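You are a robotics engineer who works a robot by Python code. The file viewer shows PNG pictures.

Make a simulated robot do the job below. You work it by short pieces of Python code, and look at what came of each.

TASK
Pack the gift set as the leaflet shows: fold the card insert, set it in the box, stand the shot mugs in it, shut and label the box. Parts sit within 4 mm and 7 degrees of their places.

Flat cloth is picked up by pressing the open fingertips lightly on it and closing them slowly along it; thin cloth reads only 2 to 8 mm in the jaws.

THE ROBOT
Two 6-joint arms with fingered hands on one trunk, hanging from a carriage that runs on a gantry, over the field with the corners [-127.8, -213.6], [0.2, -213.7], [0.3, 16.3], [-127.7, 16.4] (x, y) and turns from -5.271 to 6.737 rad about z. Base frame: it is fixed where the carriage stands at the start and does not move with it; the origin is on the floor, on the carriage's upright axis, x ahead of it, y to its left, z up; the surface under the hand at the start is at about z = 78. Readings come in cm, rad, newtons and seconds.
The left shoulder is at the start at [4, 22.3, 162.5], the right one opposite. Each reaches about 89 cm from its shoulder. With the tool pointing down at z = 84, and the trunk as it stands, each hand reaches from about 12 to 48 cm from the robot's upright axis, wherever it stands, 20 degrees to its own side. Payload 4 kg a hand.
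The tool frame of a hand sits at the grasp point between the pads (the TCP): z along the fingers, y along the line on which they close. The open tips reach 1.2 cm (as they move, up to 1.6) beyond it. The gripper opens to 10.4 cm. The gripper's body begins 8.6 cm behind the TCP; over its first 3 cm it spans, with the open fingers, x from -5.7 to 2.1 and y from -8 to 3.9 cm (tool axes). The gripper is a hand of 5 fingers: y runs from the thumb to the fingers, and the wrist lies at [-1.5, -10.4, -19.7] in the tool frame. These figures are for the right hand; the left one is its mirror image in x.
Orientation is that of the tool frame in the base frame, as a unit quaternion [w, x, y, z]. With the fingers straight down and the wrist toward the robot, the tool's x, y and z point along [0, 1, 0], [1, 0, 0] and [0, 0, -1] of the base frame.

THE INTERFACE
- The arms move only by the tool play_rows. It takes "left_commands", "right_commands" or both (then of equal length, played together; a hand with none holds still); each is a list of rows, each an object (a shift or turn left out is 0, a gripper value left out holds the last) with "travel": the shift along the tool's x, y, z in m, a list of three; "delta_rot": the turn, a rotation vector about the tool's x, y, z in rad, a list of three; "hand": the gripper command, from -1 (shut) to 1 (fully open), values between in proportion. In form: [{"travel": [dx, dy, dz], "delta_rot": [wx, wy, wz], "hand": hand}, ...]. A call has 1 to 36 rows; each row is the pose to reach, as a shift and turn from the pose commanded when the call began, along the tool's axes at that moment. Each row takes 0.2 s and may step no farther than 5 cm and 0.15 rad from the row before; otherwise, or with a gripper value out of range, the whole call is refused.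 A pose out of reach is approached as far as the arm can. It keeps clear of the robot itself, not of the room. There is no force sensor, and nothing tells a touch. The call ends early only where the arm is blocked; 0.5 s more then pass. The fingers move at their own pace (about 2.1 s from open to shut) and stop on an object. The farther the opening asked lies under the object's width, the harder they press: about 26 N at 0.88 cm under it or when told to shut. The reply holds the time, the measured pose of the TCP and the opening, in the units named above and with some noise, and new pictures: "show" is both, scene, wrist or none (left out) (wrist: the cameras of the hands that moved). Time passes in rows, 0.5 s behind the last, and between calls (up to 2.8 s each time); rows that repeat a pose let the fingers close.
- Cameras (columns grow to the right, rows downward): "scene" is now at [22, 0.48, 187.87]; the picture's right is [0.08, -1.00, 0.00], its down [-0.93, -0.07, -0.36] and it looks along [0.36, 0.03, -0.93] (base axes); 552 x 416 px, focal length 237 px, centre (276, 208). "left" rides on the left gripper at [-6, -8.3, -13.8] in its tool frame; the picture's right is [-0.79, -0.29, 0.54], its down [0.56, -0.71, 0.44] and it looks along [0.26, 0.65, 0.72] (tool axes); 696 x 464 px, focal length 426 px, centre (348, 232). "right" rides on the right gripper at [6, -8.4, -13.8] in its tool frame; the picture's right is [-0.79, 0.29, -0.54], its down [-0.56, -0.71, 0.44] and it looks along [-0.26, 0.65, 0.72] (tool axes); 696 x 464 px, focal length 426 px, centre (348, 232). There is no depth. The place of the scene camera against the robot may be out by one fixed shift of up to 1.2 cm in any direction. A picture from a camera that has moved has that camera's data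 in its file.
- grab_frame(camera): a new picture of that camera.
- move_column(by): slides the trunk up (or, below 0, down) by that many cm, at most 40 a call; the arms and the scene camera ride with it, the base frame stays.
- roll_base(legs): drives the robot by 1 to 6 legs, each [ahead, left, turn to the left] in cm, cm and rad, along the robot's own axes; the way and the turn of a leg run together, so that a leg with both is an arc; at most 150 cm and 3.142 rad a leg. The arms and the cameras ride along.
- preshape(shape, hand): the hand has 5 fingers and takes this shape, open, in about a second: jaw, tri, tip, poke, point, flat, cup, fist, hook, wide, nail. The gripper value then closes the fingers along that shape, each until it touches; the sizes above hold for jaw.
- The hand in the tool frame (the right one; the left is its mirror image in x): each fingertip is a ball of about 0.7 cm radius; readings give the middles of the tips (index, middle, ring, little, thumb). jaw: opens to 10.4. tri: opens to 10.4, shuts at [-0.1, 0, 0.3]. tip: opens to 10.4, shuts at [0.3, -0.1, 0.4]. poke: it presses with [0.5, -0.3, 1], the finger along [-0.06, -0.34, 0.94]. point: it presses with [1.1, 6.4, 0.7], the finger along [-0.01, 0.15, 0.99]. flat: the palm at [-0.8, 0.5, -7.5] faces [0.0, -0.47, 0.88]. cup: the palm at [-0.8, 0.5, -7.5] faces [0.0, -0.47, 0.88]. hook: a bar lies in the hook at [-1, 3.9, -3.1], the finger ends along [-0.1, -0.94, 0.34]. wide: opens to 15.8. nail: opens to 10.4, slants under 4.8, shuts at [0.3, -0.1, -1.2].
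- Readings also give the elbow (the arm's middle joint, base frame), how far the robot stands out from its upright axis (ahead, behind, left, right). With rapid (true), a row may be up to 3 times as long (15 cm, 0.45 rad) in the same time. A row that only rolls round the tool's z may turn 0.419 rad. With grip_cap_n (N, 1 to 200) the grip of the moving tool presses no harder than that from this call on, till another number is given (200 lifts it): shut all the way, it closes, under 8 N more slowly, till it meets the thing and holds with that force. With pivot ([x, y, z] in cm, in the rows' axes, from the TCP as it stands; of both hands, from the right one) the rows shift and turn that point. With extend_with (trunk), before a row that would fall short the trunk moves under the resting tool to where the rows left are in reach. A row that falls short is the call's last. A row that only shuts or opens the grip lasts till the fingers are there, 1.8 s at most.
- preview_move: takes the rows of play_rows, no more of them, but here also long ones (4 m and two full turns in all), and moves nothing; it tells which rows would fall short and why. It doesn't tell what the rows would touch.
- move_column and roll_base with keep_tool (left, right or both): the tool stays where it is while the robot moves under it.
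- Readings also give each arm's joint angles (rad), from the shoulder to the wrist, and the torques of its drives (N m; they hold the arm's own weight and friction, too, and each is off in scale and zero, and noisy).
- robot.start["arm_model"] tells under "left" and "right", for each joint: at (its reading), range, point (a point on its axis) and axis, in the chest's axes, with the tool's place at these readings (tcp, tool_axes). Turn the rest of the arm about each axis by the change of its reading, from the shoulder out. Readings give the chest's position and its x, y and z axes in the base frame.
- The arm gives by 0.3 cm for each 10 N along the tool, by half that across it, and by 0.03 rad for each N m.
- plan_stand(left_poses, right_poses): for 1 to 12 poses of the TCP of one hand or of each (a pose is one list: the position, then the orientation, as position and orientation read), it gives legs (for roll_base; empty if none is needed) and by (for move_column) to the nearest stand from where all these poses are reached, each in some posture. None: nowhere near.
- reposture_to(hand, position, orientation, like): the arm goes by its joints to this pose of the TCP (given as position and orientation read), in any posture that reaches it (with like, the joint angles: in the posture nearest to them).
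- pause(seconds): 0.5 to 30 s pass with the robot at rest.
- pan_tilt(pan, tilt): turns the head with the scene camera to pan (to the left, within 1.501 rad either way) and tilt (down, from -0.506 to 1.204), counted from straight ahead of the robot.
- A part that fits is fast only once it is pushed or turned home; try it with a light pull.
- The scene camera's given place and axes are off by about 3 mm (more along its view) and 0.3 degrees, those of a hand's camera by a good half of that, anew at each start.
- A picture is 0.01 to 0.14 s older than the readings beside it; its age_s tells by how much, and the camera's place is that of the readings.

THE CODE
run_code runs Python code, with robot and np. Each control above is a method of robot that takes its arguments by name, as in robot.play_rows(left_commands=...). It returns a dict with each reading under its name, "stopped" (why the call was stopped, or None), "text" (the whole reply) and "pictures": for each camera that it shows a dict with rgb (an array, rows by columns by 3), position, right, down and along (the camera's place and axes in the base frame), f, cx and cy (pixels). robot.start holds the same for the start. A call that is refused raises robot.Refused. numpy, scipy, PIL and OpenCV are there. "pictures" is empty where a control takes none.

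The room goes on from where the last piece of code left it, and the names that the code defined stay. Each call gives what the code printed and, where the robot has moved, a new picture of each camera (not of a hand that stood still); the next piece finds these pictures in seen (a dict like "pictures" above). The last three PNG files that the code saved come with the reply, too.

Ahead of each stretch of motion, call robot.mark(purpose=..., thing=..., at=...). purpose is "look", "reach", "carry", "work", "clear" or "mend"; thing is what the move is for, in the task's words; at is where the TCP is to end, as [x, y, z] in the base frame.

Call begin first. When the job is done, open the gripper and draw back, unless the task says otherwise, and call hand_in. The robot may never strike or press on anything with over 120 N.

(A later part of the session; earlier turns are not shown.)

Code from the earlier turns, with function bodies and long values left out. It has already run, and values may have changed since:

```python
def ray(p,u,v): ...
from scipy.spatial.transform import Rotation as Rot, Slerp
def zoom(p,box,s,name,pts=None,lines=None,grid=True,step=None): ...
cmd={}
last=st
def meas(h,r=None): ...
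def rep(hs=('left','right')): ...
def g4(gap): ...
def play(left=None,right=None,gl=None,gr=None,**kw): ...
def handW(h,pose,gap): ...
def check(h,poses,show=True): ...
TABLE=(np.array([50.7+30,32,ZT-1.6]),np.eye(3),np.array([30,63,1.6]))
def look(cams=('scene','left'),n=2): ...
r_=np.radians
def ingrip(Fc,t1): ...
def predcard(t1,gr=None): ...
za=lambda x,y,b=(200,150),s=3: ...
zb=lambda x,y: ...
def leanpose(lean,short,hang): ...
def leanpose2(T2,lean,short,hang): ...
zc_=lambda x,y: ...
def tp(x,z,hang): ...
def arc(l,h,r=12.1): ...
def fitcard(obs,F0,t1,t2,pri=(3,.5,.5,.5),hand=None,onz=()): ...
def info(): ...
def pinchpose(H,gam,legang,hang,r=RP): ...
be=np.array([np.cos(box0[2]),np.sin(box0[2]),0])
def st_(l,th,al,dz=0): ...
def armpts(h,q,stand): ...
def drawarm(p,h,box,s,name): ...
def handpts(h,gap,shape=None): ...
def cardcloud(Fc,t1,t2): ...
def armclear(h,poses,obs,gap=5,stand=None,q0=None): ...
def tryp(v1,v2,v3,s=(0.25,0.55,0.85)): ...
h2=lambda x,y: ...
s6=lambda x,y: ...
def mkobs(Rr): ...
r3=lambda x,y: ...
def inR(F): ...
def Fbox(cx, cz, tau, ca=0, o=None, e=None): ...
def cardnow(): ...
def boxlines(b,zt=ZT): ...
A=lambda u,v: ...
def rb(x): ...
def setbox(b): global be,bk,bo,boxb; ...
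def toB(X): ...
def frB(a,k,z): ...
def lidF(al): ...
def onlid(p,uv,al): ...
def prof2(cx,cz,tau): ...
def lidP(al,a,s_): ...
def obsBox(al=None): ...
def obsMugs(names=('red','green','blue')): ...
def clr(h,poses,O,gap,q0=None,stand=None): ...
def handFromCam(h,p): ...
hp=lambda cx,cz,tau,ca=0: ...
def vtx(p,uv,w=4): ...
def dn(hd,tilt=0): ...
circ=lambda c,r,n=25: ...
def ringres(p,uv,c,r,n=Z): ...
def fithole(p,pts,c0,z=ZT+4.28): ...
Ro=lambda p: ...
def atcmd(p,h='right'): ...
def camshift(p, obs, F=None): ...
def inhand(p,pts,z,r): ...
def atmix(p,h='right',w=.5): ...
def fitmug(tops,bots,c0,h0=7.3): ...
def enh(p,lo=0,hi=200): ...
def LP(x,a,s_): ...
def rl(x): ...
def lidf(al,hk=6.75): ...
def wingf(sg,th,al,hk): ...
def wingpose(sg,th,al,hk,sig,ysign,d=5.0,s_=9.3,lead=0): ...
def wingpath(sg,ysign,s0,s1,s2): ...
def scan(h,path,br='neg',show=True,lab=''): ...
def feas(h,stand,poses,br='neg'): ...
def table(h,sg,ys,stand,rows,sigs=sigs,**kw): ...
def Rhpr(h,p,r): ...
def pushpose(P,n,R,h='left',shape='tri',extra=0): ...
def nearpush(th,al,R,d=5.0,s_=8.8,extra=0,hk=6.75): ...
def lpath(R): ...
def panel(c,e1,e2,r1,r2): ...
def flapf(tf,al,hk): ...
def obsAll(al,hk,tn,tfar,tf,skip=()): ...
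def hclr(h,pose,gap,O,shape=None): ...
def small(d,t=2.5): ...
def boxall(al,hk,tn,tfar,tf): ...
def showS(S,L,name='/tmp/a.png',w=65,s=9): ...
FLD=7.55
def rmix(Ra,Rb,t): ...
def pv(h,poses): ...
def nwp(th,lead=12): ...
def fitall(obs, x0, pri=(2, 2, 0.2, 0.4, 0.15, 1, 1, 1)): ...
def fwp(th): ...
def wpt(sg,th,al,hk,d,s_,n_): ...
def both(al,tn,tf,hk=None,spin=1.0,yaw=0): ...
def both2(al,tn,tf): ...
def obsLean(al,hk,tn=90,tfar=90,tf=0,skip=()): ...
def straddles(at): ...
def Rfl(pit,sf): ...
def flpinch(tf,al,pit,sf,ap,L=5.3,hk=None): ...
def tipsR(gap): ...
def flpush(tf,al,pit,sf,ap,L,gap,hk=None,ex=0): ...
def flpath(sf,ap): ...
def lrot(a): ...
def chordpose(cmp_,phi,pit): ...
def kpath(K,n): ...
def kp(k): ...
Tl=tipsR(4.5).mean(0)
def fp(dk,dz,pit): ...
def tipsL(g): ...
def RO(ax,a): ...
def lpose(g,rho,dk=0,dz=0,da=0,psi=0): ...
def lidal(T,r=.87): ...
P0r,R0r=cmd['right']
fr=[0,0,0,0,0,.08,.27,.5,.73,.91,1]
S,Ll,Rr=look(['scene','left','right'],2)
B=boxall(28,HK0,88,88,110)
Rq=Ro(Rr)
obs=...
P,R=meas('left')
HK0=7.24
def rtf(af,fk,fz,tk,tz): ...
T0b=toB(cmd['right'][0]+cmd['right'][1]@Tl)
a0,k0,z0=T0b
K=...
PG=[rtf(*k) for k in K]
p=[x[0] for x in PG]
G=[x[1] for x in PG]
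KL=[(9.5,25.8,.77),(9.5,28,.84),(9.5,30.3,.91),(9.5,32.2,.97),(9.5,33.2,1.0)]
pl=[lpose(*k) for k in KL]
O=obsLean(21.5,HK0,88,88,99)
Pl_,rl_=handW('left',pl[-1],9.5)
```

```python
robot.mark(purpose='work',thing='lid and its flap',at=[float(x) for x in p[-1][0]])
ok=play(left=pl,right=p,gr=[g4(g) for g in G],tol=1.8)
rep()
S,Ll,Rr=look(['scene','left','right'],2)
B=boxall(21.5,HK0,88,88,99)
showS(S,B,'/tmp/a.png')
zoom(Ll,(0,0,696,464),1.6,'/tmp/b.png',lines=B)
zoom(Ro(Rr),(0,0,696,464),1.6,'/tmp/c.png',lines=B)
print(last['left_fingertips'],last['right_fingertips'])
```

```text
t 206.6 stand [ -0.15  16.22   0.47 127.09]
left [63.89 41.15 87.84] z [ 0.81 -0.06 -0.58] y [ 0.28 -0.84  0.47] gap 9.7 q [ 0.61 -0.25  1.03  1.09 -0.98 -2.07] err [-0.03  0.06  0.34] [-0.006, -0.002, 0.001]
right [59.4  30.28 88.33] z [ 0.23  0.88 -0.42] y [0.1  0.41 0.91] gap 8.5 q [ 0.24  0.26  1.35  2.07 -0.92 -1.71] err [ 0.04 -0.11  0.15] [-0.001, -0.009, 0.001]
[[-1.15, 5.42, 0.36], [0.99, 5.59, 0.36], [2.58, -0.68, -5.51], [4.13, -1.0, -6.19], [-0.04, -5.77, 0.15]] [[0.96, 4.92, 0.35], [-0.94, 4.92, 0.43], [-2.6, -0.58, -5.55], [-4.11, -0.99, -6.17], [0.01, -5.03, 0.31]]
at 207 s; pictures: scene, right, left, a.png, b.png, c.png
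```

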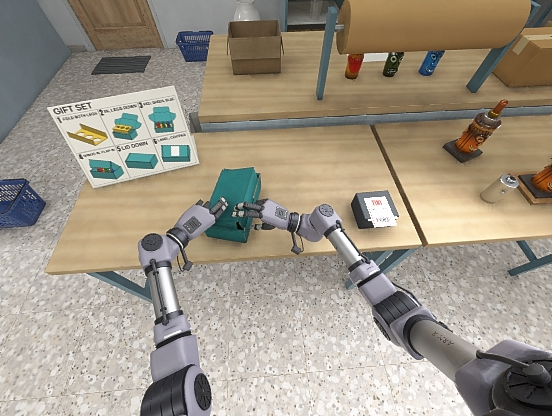

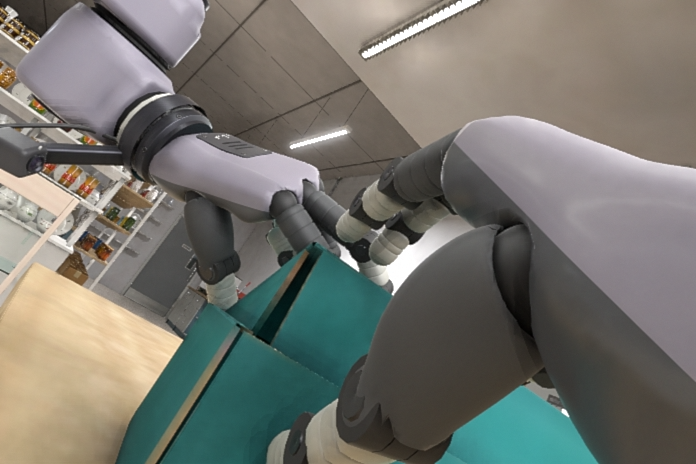

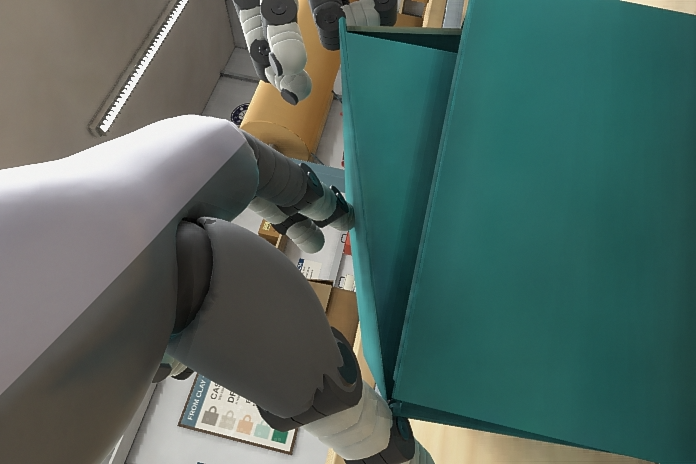

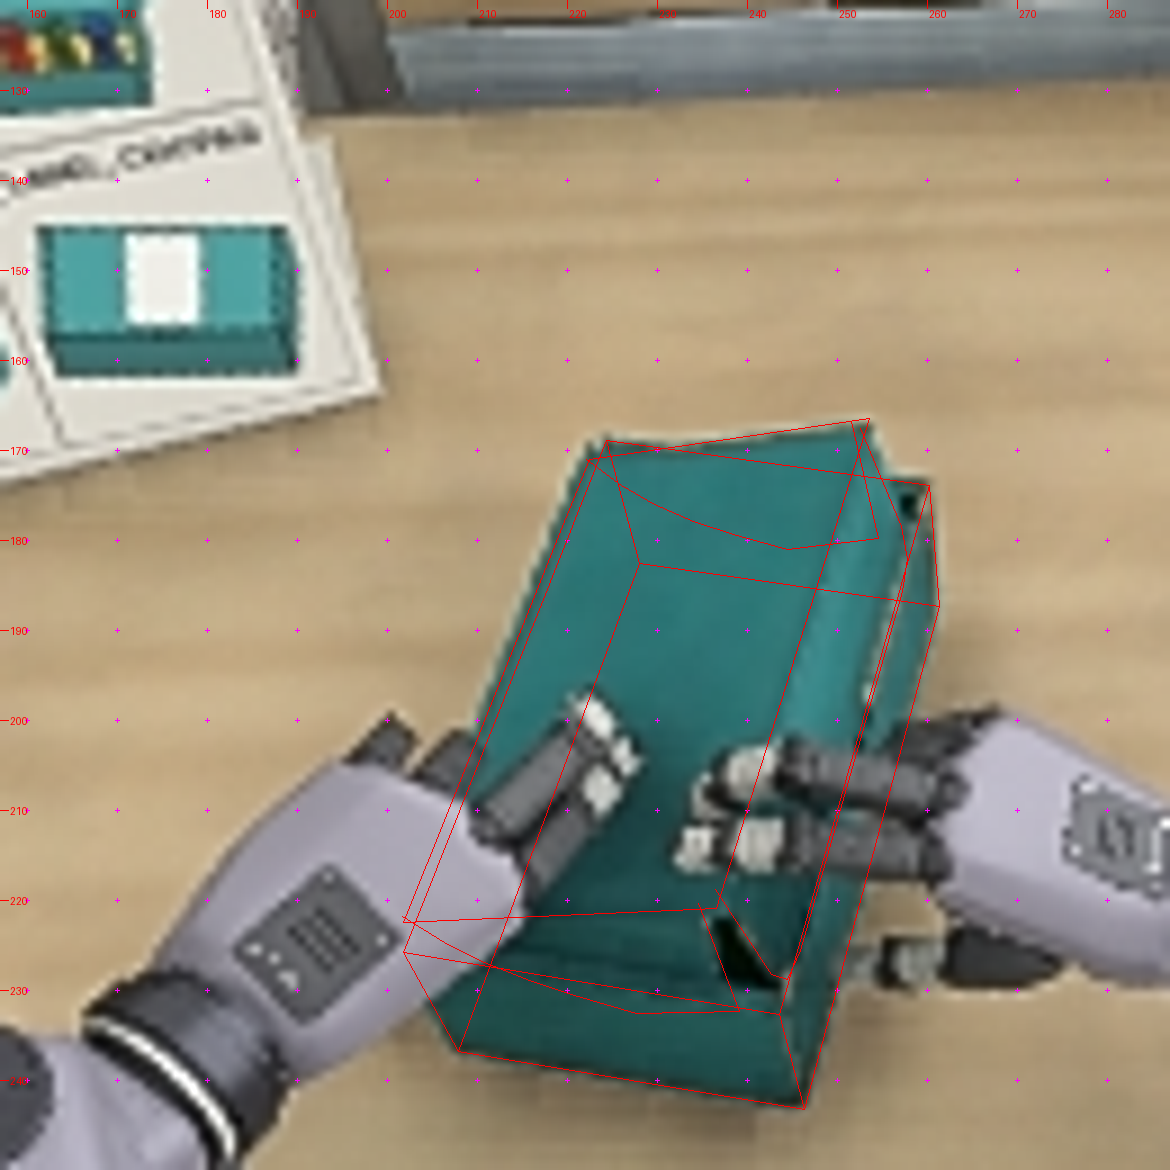

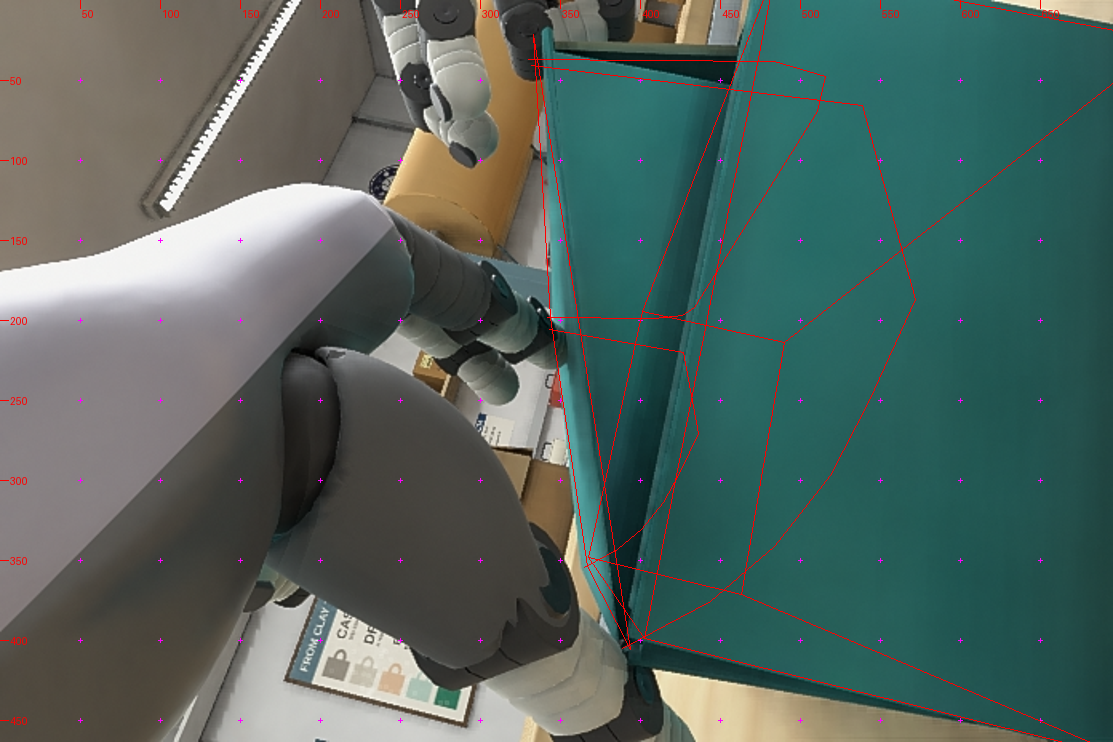

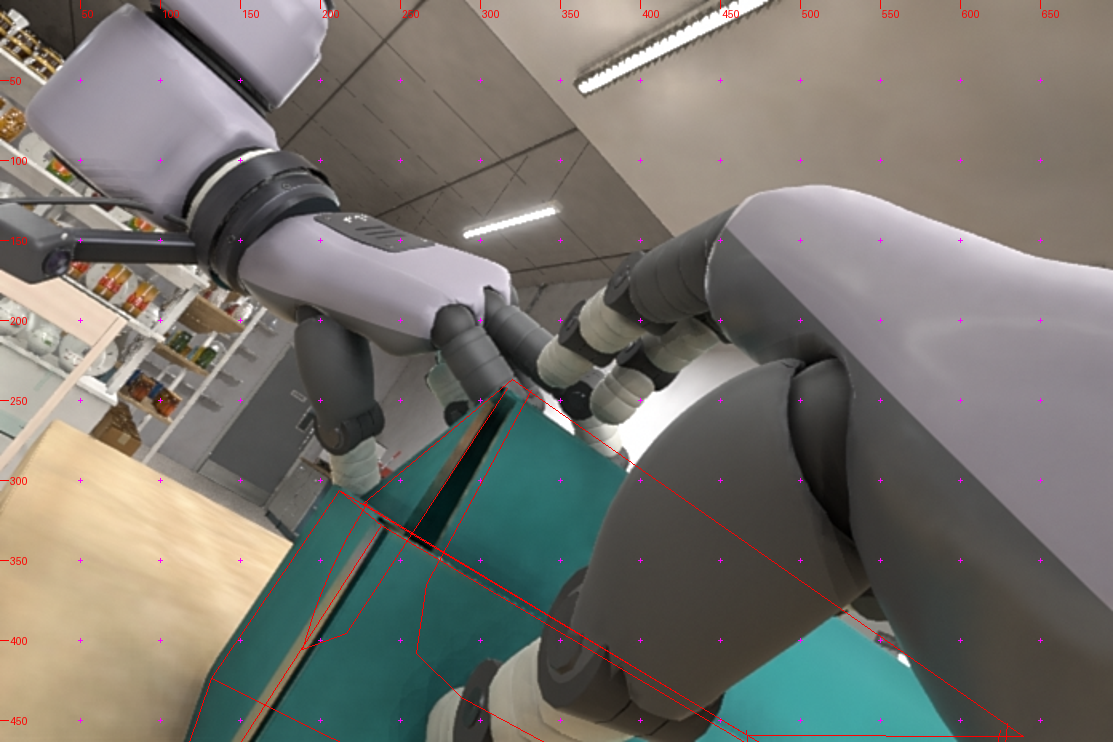

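```python
K=[(-9,-3.7,14.15,-8.15,5.5),(-9,-3.15,13.65,-7.7,5.5),(-9,-2.7,13.0,-7.2,5.5),(-9,-2.5,12.35,-6.8,5.5),(-9,-2.45,11.7,-6.5,5.5),(-9,-2.45,11.1,-6.35,5.5),(-9,-2.5,10.75,-6.3,5.5)]
PG=[rtf(*k) for k in K];p=[x[0] for x in PG];G=[x[1] for x in PG]
KL=[(9.5,33.2,1.0),(9.5,33.2,1.0),(9.5,32,.96),(9.5,29,.86),(9.5,25.5,.74),(9.5,22.5,.62),(9.5,21,.55)]
pl=[lpose(*k) for k in KL]
for ps,g,pq in zip(p,G,pl):
    Pl_,rl_=handW('left',pq,9.5);Pr_,rr_=handW('right',ps,g);dd=(np.linalg.norm(Pr_[:,None]-Pl_[None],axis=2)-rr_[:,None]-rl_[None]).min()
    print(toB(ps[0]),round(g,1),'hands %.1f'%dd)
print(armclear('right',p,[TABLE],6))
if check('right',p) and check('left',pl) and pv('right',p):
    robot.mark(purpose='work',thing='box lid',at=[float(x) for x in p[-1][0]])
    ok=play(left=pl,right=p,gr=[g4(g) for g in G],tol=1.8)
rep()
S,Ll,Rr=look(['scene','left','right'],2)
B=boxall(11,HK0,88,88,93)
showS(S,B,'/tmp/a.png')
zoom(Ll,(0,0,696,464),1.6,'/tmp/b.png',lines=B)
zoom(Ro(Rr),(0,0,696,464),1.6,'/tmp/c.png',lines=B)
print(last['left_fingertips'],last['right_fingertips'])
print([ (k,last[k]) for k in last if 'torq' in k])
```

```text
[-9.   -6.19 10.01] 8.3 hands 2.2
[-9.01 -5.69  9.77] 7.9 hands 1.5
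[-9.02 -5.21  9.45] 7.3 hands 1.1
[-9.04 -4.91  9.14] 6.7 hands 1.5
[-9.06 -4.74  8.82] 6.0 hands 2.3
[-9.07 -4.66  8.53] 5.4 hands 3.0
[-9.08 -4.66  8.37] 5.0 hands 3.4
[4.27 4.79 5.18 5.02 4.74 4.51 4.37]
right rows 7 fail -1 margin 0.59 maxstep 0.07 qend [ 0.25  0.19  1.42  1.72 -0.87 -1.47]
left rows 7 fail -1 margin 0.15 maxstep 0.05 qend [ 0.67 -0.2   0.93  1.25 -0.99 -1.99]
preview right 7 every row is in reach
t 208.5 stand [ -0.14  16.16   0.47 127.09]
left [63.84 41.33 88.23] z [ 0.77 -0.18 -0.6 ] y [ 0.3  -0.73  0.61] gap 9.82 q [ 0.67 -0.2   0.94  1.25 -1.   -1.98] err [-0.13  0.03 -0.08] [0.002, 0.0, -0.002]
right [59.83 31.74 86.7 ] z [ 0.21  0.79 -0.57] y [0.14 0.55 0.82] gap 7.63 q [ 0.25  0.2   1.44  1.72 -0.87 -1.46] err [ 0.09 -0.42  0.28] [-0.004, -0.007, 0.003]
[[-1.03, 5.43, 0.48], [0.99, 5.59, 0.36], [2.58, -0.68, -5.51], [4.13, -1.0, -6.19], [0.12, -5.76, 0.18]] [[0.89, 4.14, 0.41], [-1.08, 3.92, 0.48], [-2.62, -0.69, -5.79], [-4.21, -0.97, -6.33], [0.03, -4.87, 0.31]]
[('left_joint torques', [17.54, -6.83, 0.31, 7.29, 1.29, -0.58, 0.25]), ('right_joint torques', [13.22, 2.29, -0.53, 5.57, 0.72, -0.01, 0.18])]
at 208 s; pictures: scene, right, left, a.png, b.png, c.png
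```

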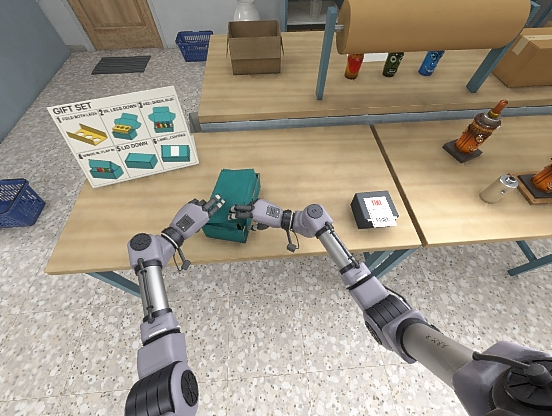

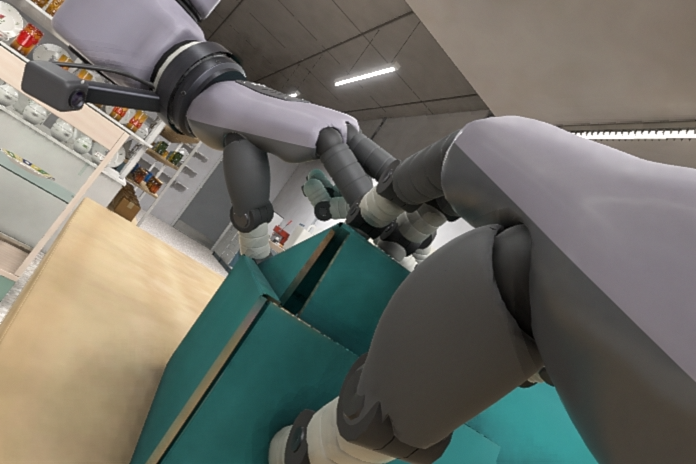

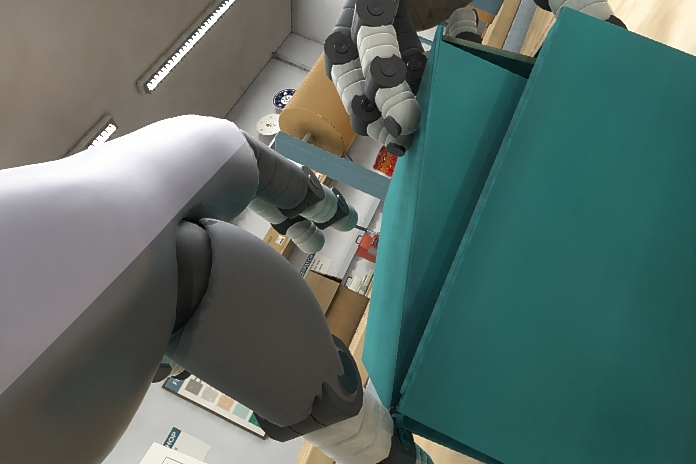

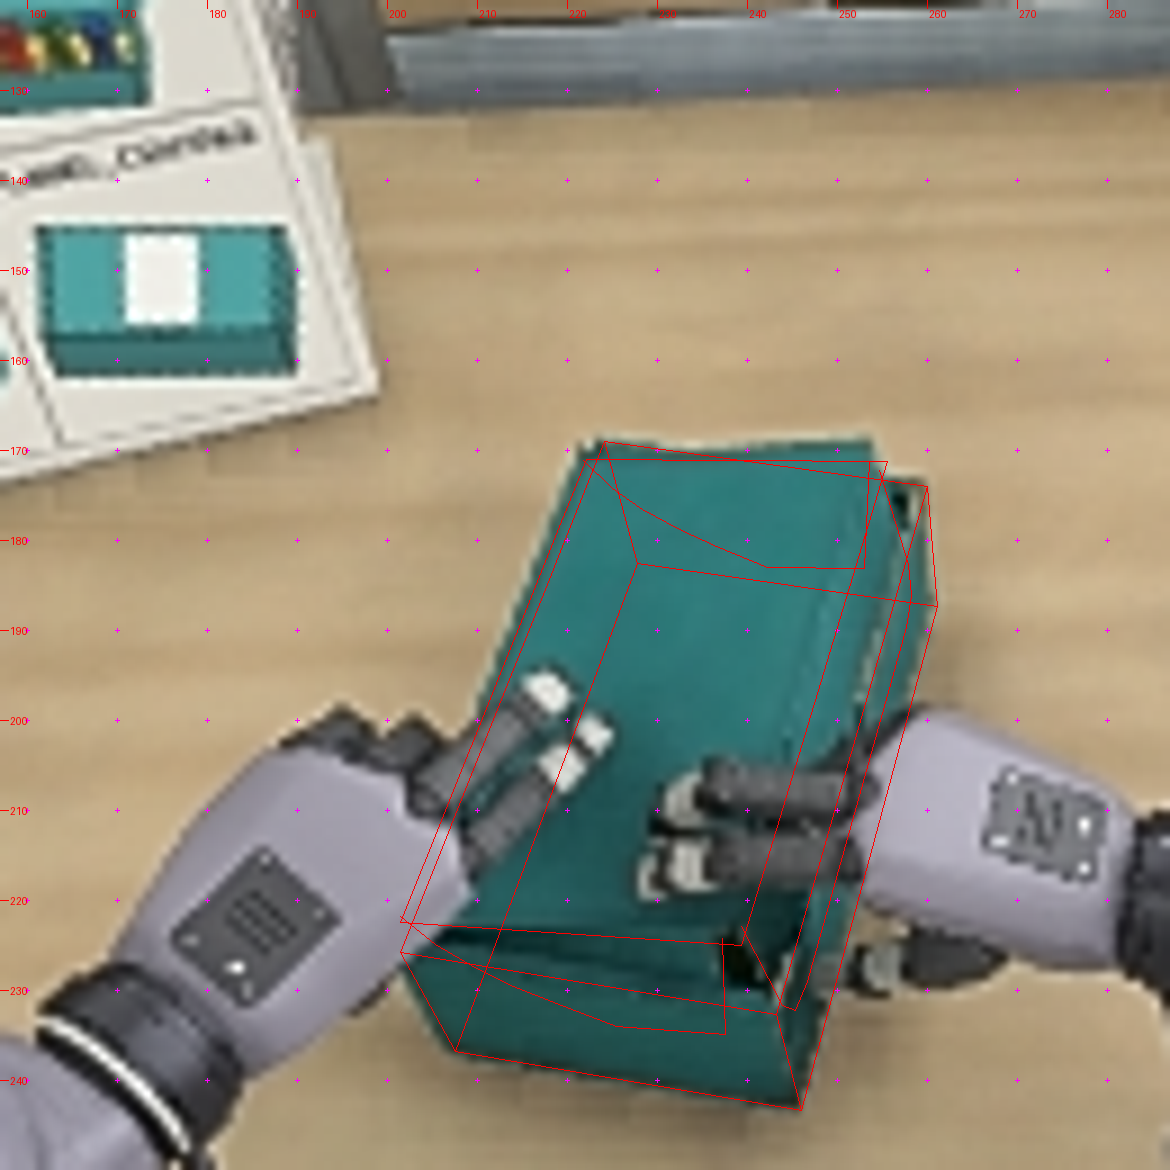

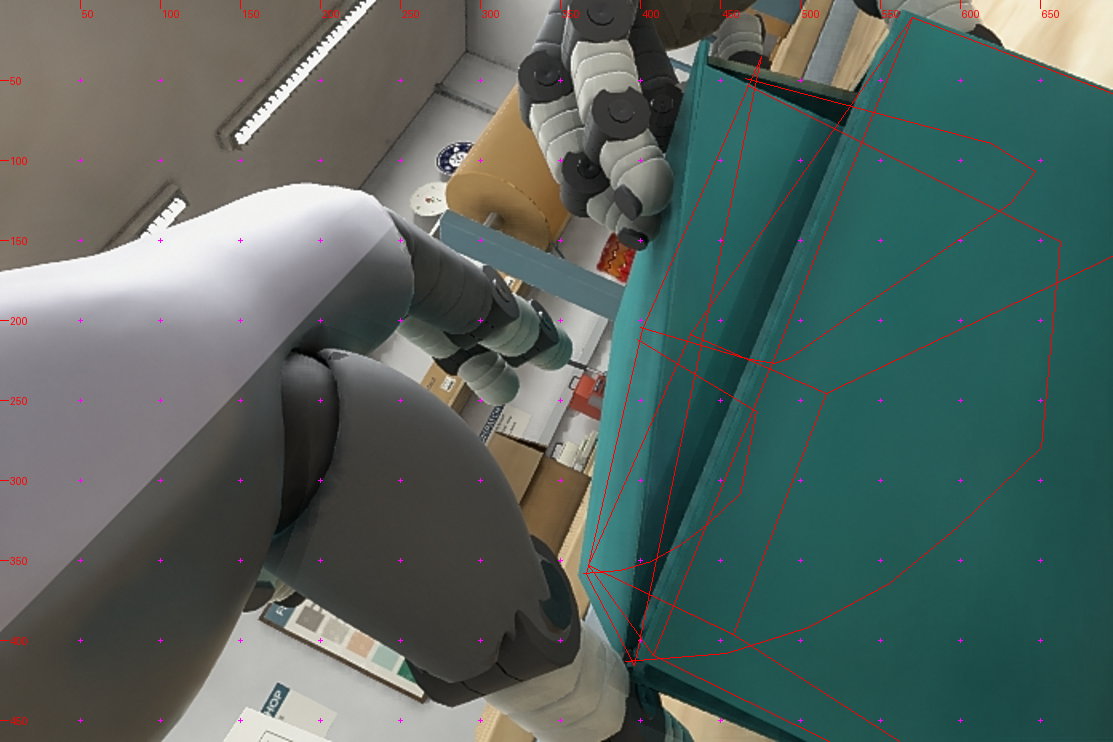

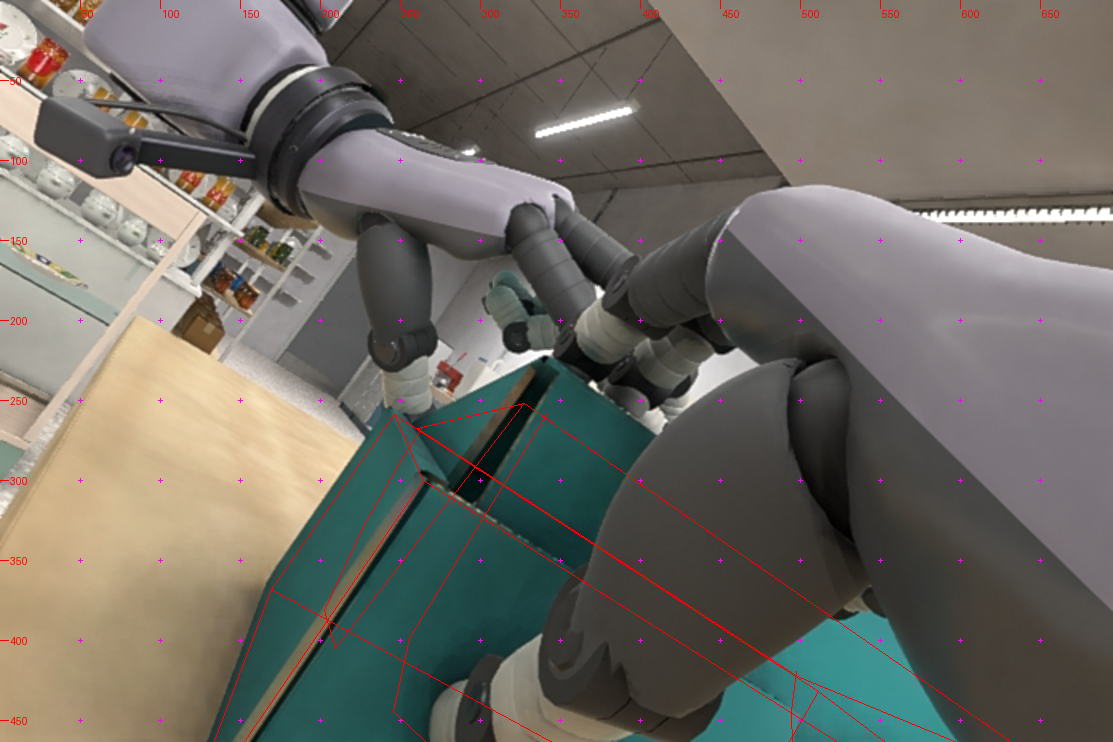

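```python
zoom(Ll,(420,0,600,130),7,'/tmp/a.png')
zoom(Rr,(230,200,420,380),6,'/tmp/b.png')
zoom(Ll,(350,364,500,464),7,'/tmp/c.png')
P,R=meas('right');print([toB(P+R@np.array(t)) for t in last['right_fingertips']])
P,R=meas('left');print([toB(P+R@np.array(t)) for t in last['left_fingertips']])
print(last['text'][-600:])
```

```text
[array([-9.81, -2.34, 11.81]), array([-7.83, -2.41, 11.6 ]), array([ -6.27, -10.18,  11.41]), array([ -4.68, -10.78,  11.5 ]), array([-8.87, -7.56,  4.47])]
[array([-4.83,  1.04, 12.69]), array([-4.1 ,  2.51, 13.89]), array([-11.2 ,   7.58,  14.41]), array([-11.32,   8.98,  15.42]), array([-10.01,   8.97,   6.61])]
3, -4.87, 0.31]]
right_joint angles: [0.246, 0.199, 0.0, 1.435, 1.719, -0.874, -1.463]
right_joint torques: [13.22, 2.29, -0.53, 5.57, 0.72, -0.01, 0.18]
right_elbow: [26.75, -2.61, 95.19]
left joints allow a turn about the tool's z of: [1.571, -0.524]
right joints allow a turn about the tool's z of: [1.222, -2.094]
trunk travel left (down, up): [-44.4, 35.6]
robot x, y, heading: [-0.42, 16.31, 0.47]
stands out: [70.5, 9.4, 28.8, 36.2]
chest position: [-0.14, 16.16, 127.09]
chest axes: [[0.8911, 0.4538, 0.0001], [-0.4538, 0.8911, -0.0003], [-0.0003, 0.0002, 1.0]]
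head pan, tilt: [-0.55, 1.002]
at 208 s; pictures: a.png, b.png, c.png
```

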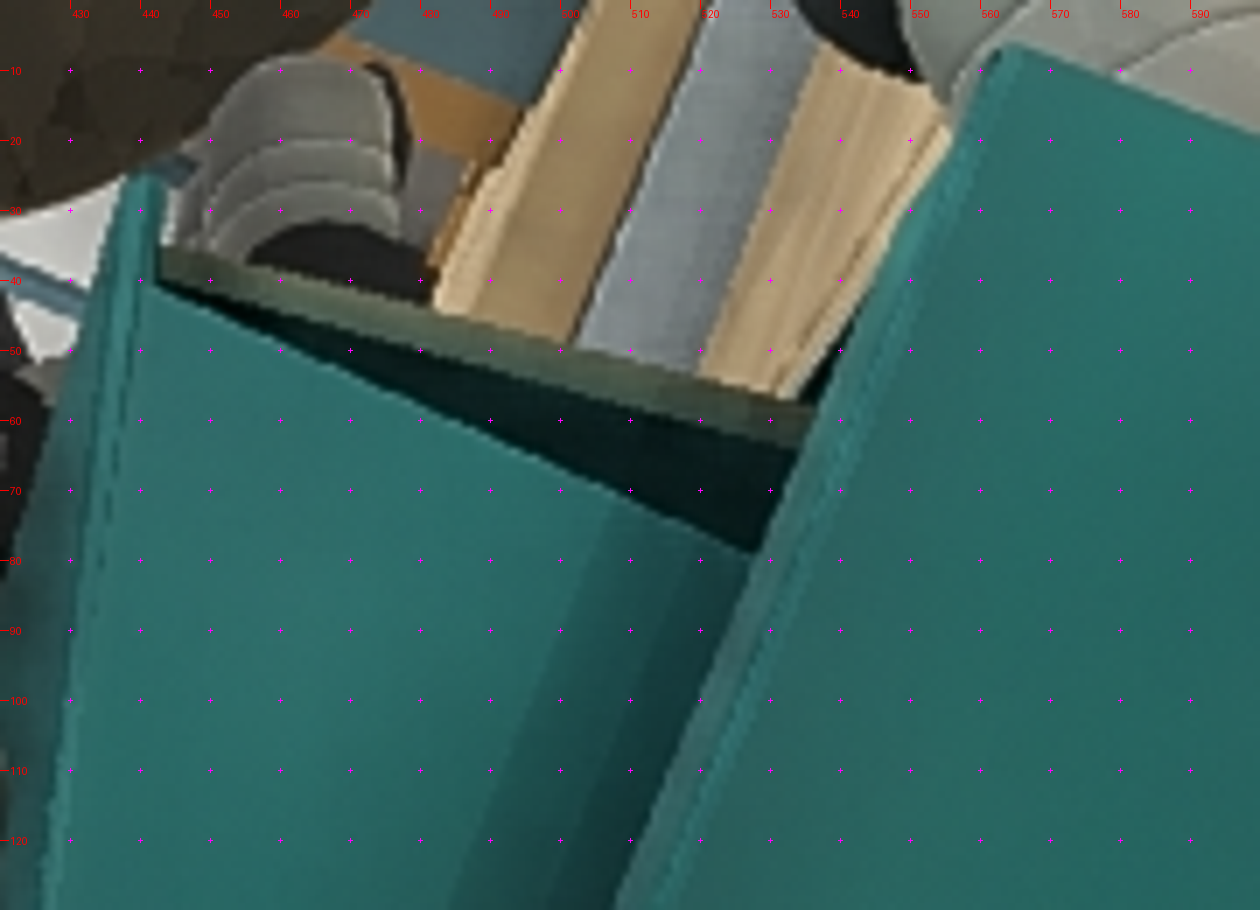

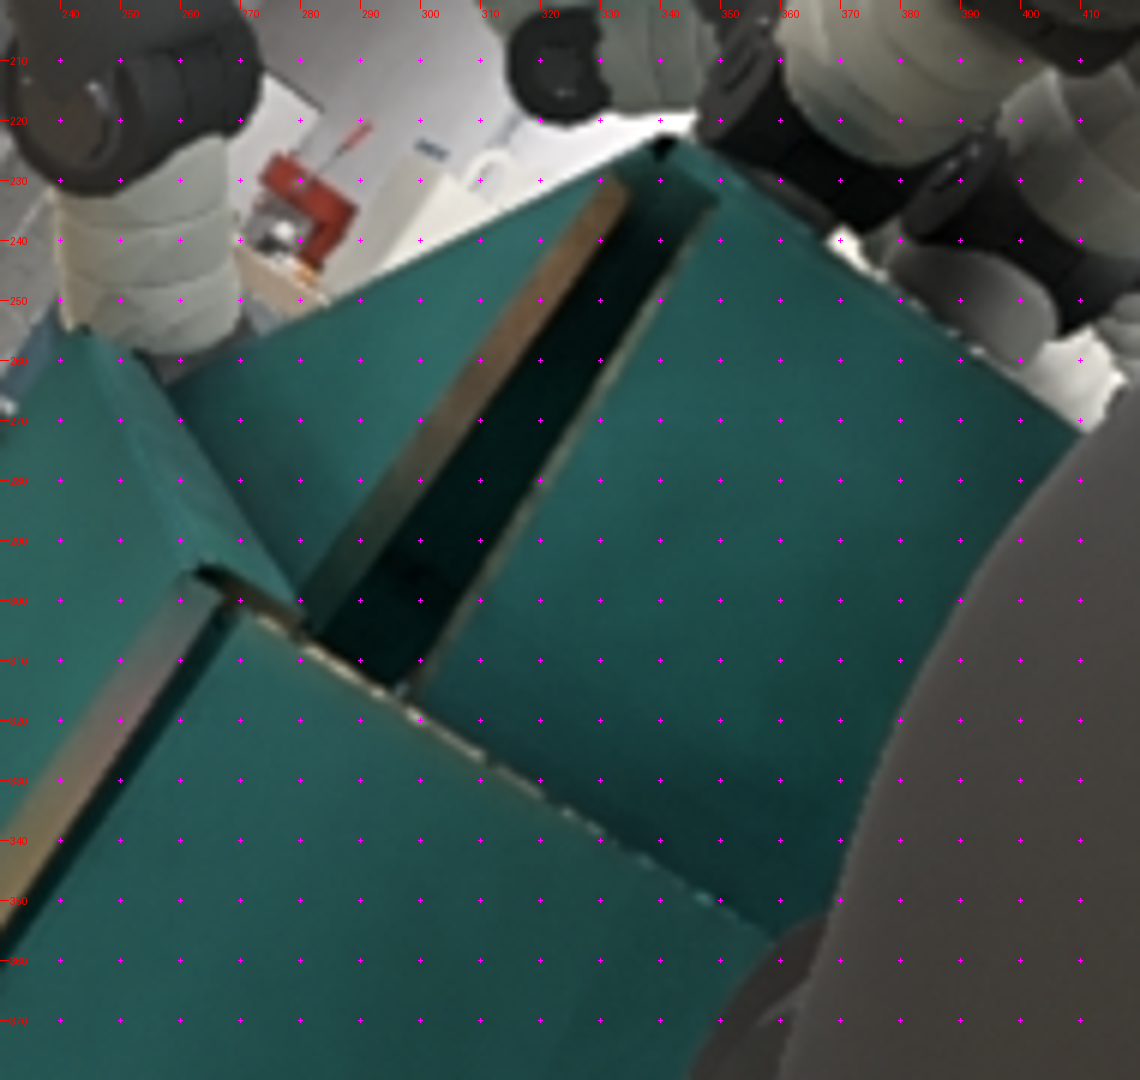

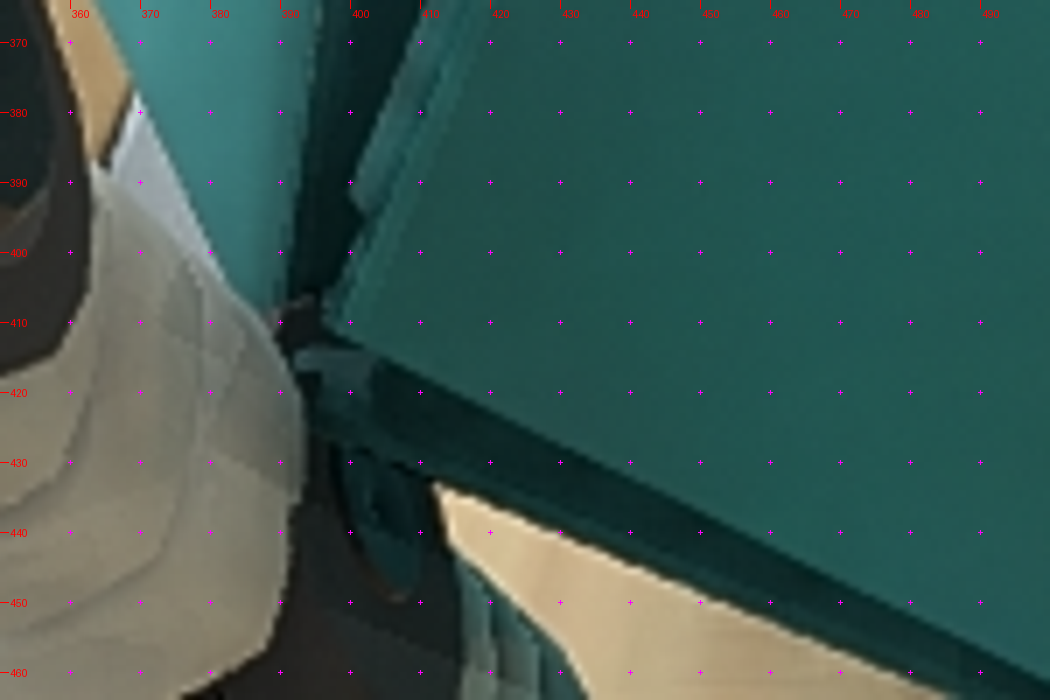

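```python
Rq=Ro(Rr)
zoom(S,(195,150,270,250),11,'/tmp/b.png')
obs=[(S,('b',-12.35,-6.93,0),(245.8,243)),(S,('b',-12.35,6.93,0),(207.2,236.7)),(S,('b',12.35,-6.93,8.2),(259.2,173.7)),
 (S,('l',11.2,13.3,-.15),(253.8,168.7)),(S,('l',11.2,0,-.15),(221.5,169.8)),
 (Rq,('l',-11.2,13.3,0),(341,224.5)),(Rq,('b',-12.35,-6.93,8.3),(261.5,295)),(Rq,('b',-12.35,6.93,8.3),(243,254)),
 (Rq,('b',-12,-6.93,8.13),('b',-3,-6.93,8.13),(298,319.5)),(Rq,('b',-12,-6.93,8.13),('b',-3,-6.93,8.13),(357,356)),
 (Rq,('x',-10.55,0,.15),('x',-10.55,5,.15),(345,241)),(Rq,('x',-10.55,0,.15),('x',-10.55,5,.15),(302,312)),
 (Ll,('x',-10.55,0,.15),('x',-10.55,5,.15),(445,35.5)),(Ll,('x',-10.55,0,.15),('x',-10.55,5,.15),(535,58.3)),
 (Ll,('l',-11.2,13.3,0),(440,25.5)),(Ll,('b',-12.35,6.93,8.3),(397,410)),(Ll,('b',-12.35,-6.93,8.3),(564,6.5))]
x=fitall(obs,np.array([69.7,34.5,r_(-14.5),7.3,r_(16),r_(88),r_(88),r_(96)]),pri=(2,2,.2,.4,.3,.1,.1,.5))
c,f,n=flapf(np.degrees(x[7]),np.degrees(x[4]),x[3]);print('crease',toB(c),'tip',toB(c+FLD*f))
# direct: back-project flap edge and wall corner in the left camera onto their a-planes
def onA(p,u,v,a):
    d=ray(p,u,v);d=d[1] if isinstance(d,tuple) else d;o=np.array(p['position']);t=(a-(o-frB(0,0,0))@be)/(d@be);return toB(o+t*d)
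for nm,uv,a in(('flap outer top',(445,35.5),-10.55),('flap outer low',(535,58.3),-10.55),('flap inner low',(534,64),-10.55),('wall front corner',(564,6.5),-12.35),('wall back corner',(397,410),-12.35),('lid corner',(440,25.5),-11.2),('back wall outer top',(395,425),-11.2),('back wall outer low',(485,463),-11.2),('wing edge',(527,79),-11.2)):print(nm,onA(Ll,*uv,a))
```

```text
res [-0.3  1.3 -0.   1.2  0.4  0.9  0.3  0.2 -0.3  1.9 -0.2 -1.4  0.5 -1.   0.8  0.3 -0.4 -0.7  1.3  1.  -0.3 -0.3  0.4  0.2  2.   0.6  1.4  0.4]
box [69.52 34.54] yaw -14.5 hk 7.19 al,near,far,flap [15.99 88.   88.   97.41] sd [0.05 0.08] 0.09747062560937297 [0.35 0.37 5.73 5.73 2.32]
crease [-0.   -5.45 11.96] tip [-0.   -6.58  4.5 ]
flap outer top [-10.55  -5.67  11.75]
flap outer low [-10.55  -6.18   8.36]
flap inner low [-10.55  -5.94   8.32]
wall front corner [-12.35  -6.91   8.42]
wall back corner [-12.35   6.95   8.44]
lid corner [-11.2   -5.45  12.01]
back wall outer top [-11.2    7.49   8.13]
back wall outer low [-11.2    7.33   5.39]
wing edge [-11.2   -4.74   8.44]
at 208 s; pictures: b.png
```

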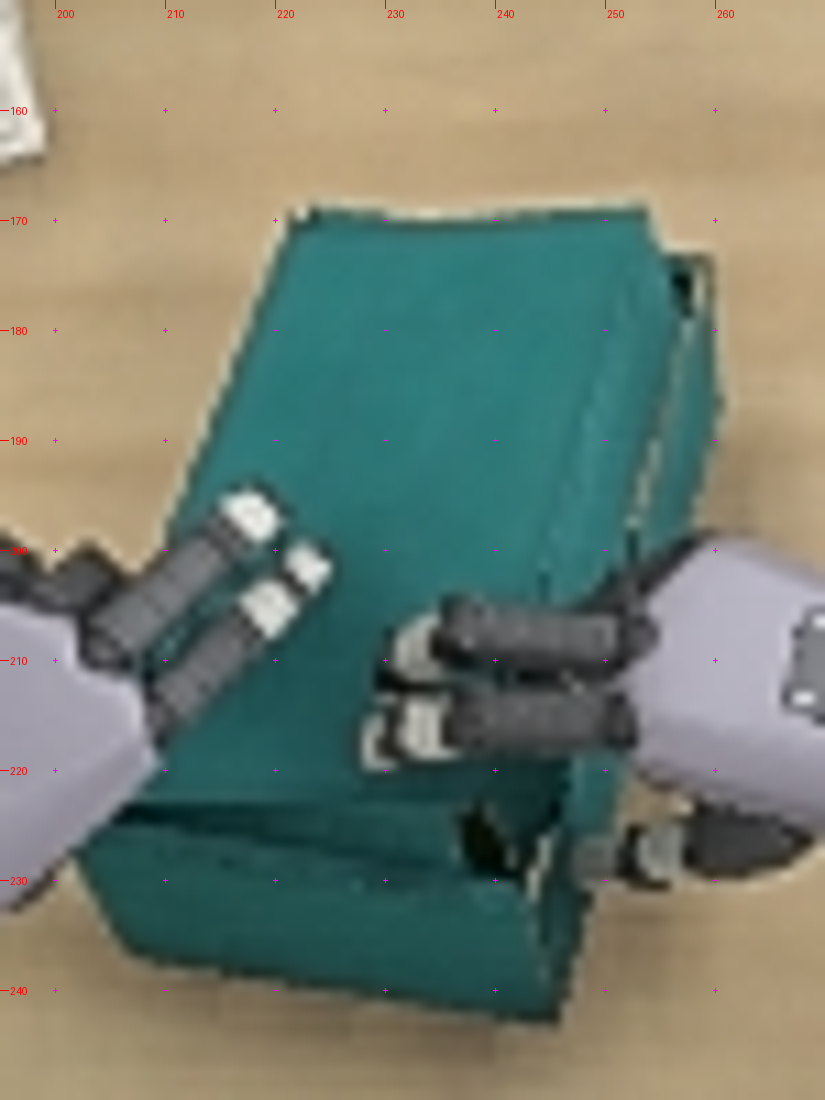

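```python
HK0=7.19
P0r,R0r=cmd['right'];g=7.4
Tf0=toB(P0r+R0r@tipsR(g).mean(0));Tt0=toB(P0r+R0r@np.array([0,-.8-5.15*g/10.4,.25]));print(Tf0,Tt0)
def rfp(a,k,z,pit,g):
    R=Rfl(pit,0);return frB(a,k,z)-R@tipsR(g).mean(0),R
pit0=-np.degrees(np.arcsin(-R0r[2,2]));print(pit0)
p=[rfp(Tf0[0],Tf0[1]+.35*t,Tf0[2]-1.75*t,pit0-2.5*t,g) for t in(.15,.4,.65,.87,1)]
print([toB(ps[0]+ps[1]@np.array([0,-.8-5.15*g/10.4,.25])) for ps in p],armclear('right',p,[TABLE],g))
if check('right',p):
    robot.mark(purpose='work',thing='box lid',at=[float(x) for x in p[-1][0]])
    ok=play(right=p,gr=g4(g),tol=2.0)
rep()
S,Ll,Rr=look(['scene','left','right'],2)
B=boxall(11,HK0,88,88,93)
showS(S,B,'/tmp/a.png')
zoom(Ll,(0,0,696,464),1.6,'/tmp/b.png',lines=B)
zoom(Ro(Rr),(0,0,696,464),1.6,'/tmp/c.png',lines=B)
print(last['left_fingertips'],last['right_fingertips'])
print([ (k,last[k]) for k in last if 'torq' in k])
```

```text
[-8.85 -1.93 11.71] [-8.89 -7.1   4.55]
-34.6973775117081
[array([-8.87, -7.09,  4.32]), array([-8.87, -7.08,  3.94]), array([-8.87, -7.07,  3.56]), array([-8.87, -7.06,  3.23]), array([-8.87, -7.06,  3.03])] [3.57 3.19 2.81 2.48 2.28]
right rows 5 fail -1 margin 0.58 maxstep 0.01 qend [ 0.27  0.17  1.38  1.67 -0.88 -1.47]
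t 209.9 stand [ -0.15  16.16   0.47 127.09]
left [63.84 41.34 88.34] z [ 0.77 -0.18 -0.6 ] y [ 0.3  -0.73  0.61] gap 9.6 q [ 0.67 -0.2   0.94  1.25 -1.   -1.98] err [-0.13  0.04  0.03] [0.002, 0.0, -0.002]
right [59.78 31.9  85.09] z [ 0.2   0.77 -0.61] y [0.15 0.59 0.79] gap 7.64 q [ 0.26  0.18  1.4   1.67 -0.89 -1.45] err [-0.02 -0.45  0.3 ] [-0.01, -0.003, 0.005]
[[-1.03, 5.43, 0.48], [0.99, 5.59, 0.36], [2.58, -0.68, -5.51], [4.13, -1.0, -6.19], [-0.07, -5.45, 0.32]] [[0.95, 4.03, 0.35], [-0.98, 3.78, 0.38], [-2.71, -0.66, -6.09], [-4.22, -0.86, -6.72], [-0.09, -4.66, 0.39]]
[('left_joint torques', [16.87, -6.19, 0.36, 7.78, 1.18, -0.4, 0.25]), ('right_joint torques', [13.42, 2.39, -0.63, 4.9, 0.53, -0.02, 0.19])]
at 210 s; pictures: scene, right, a.png, b.png, c.png
```

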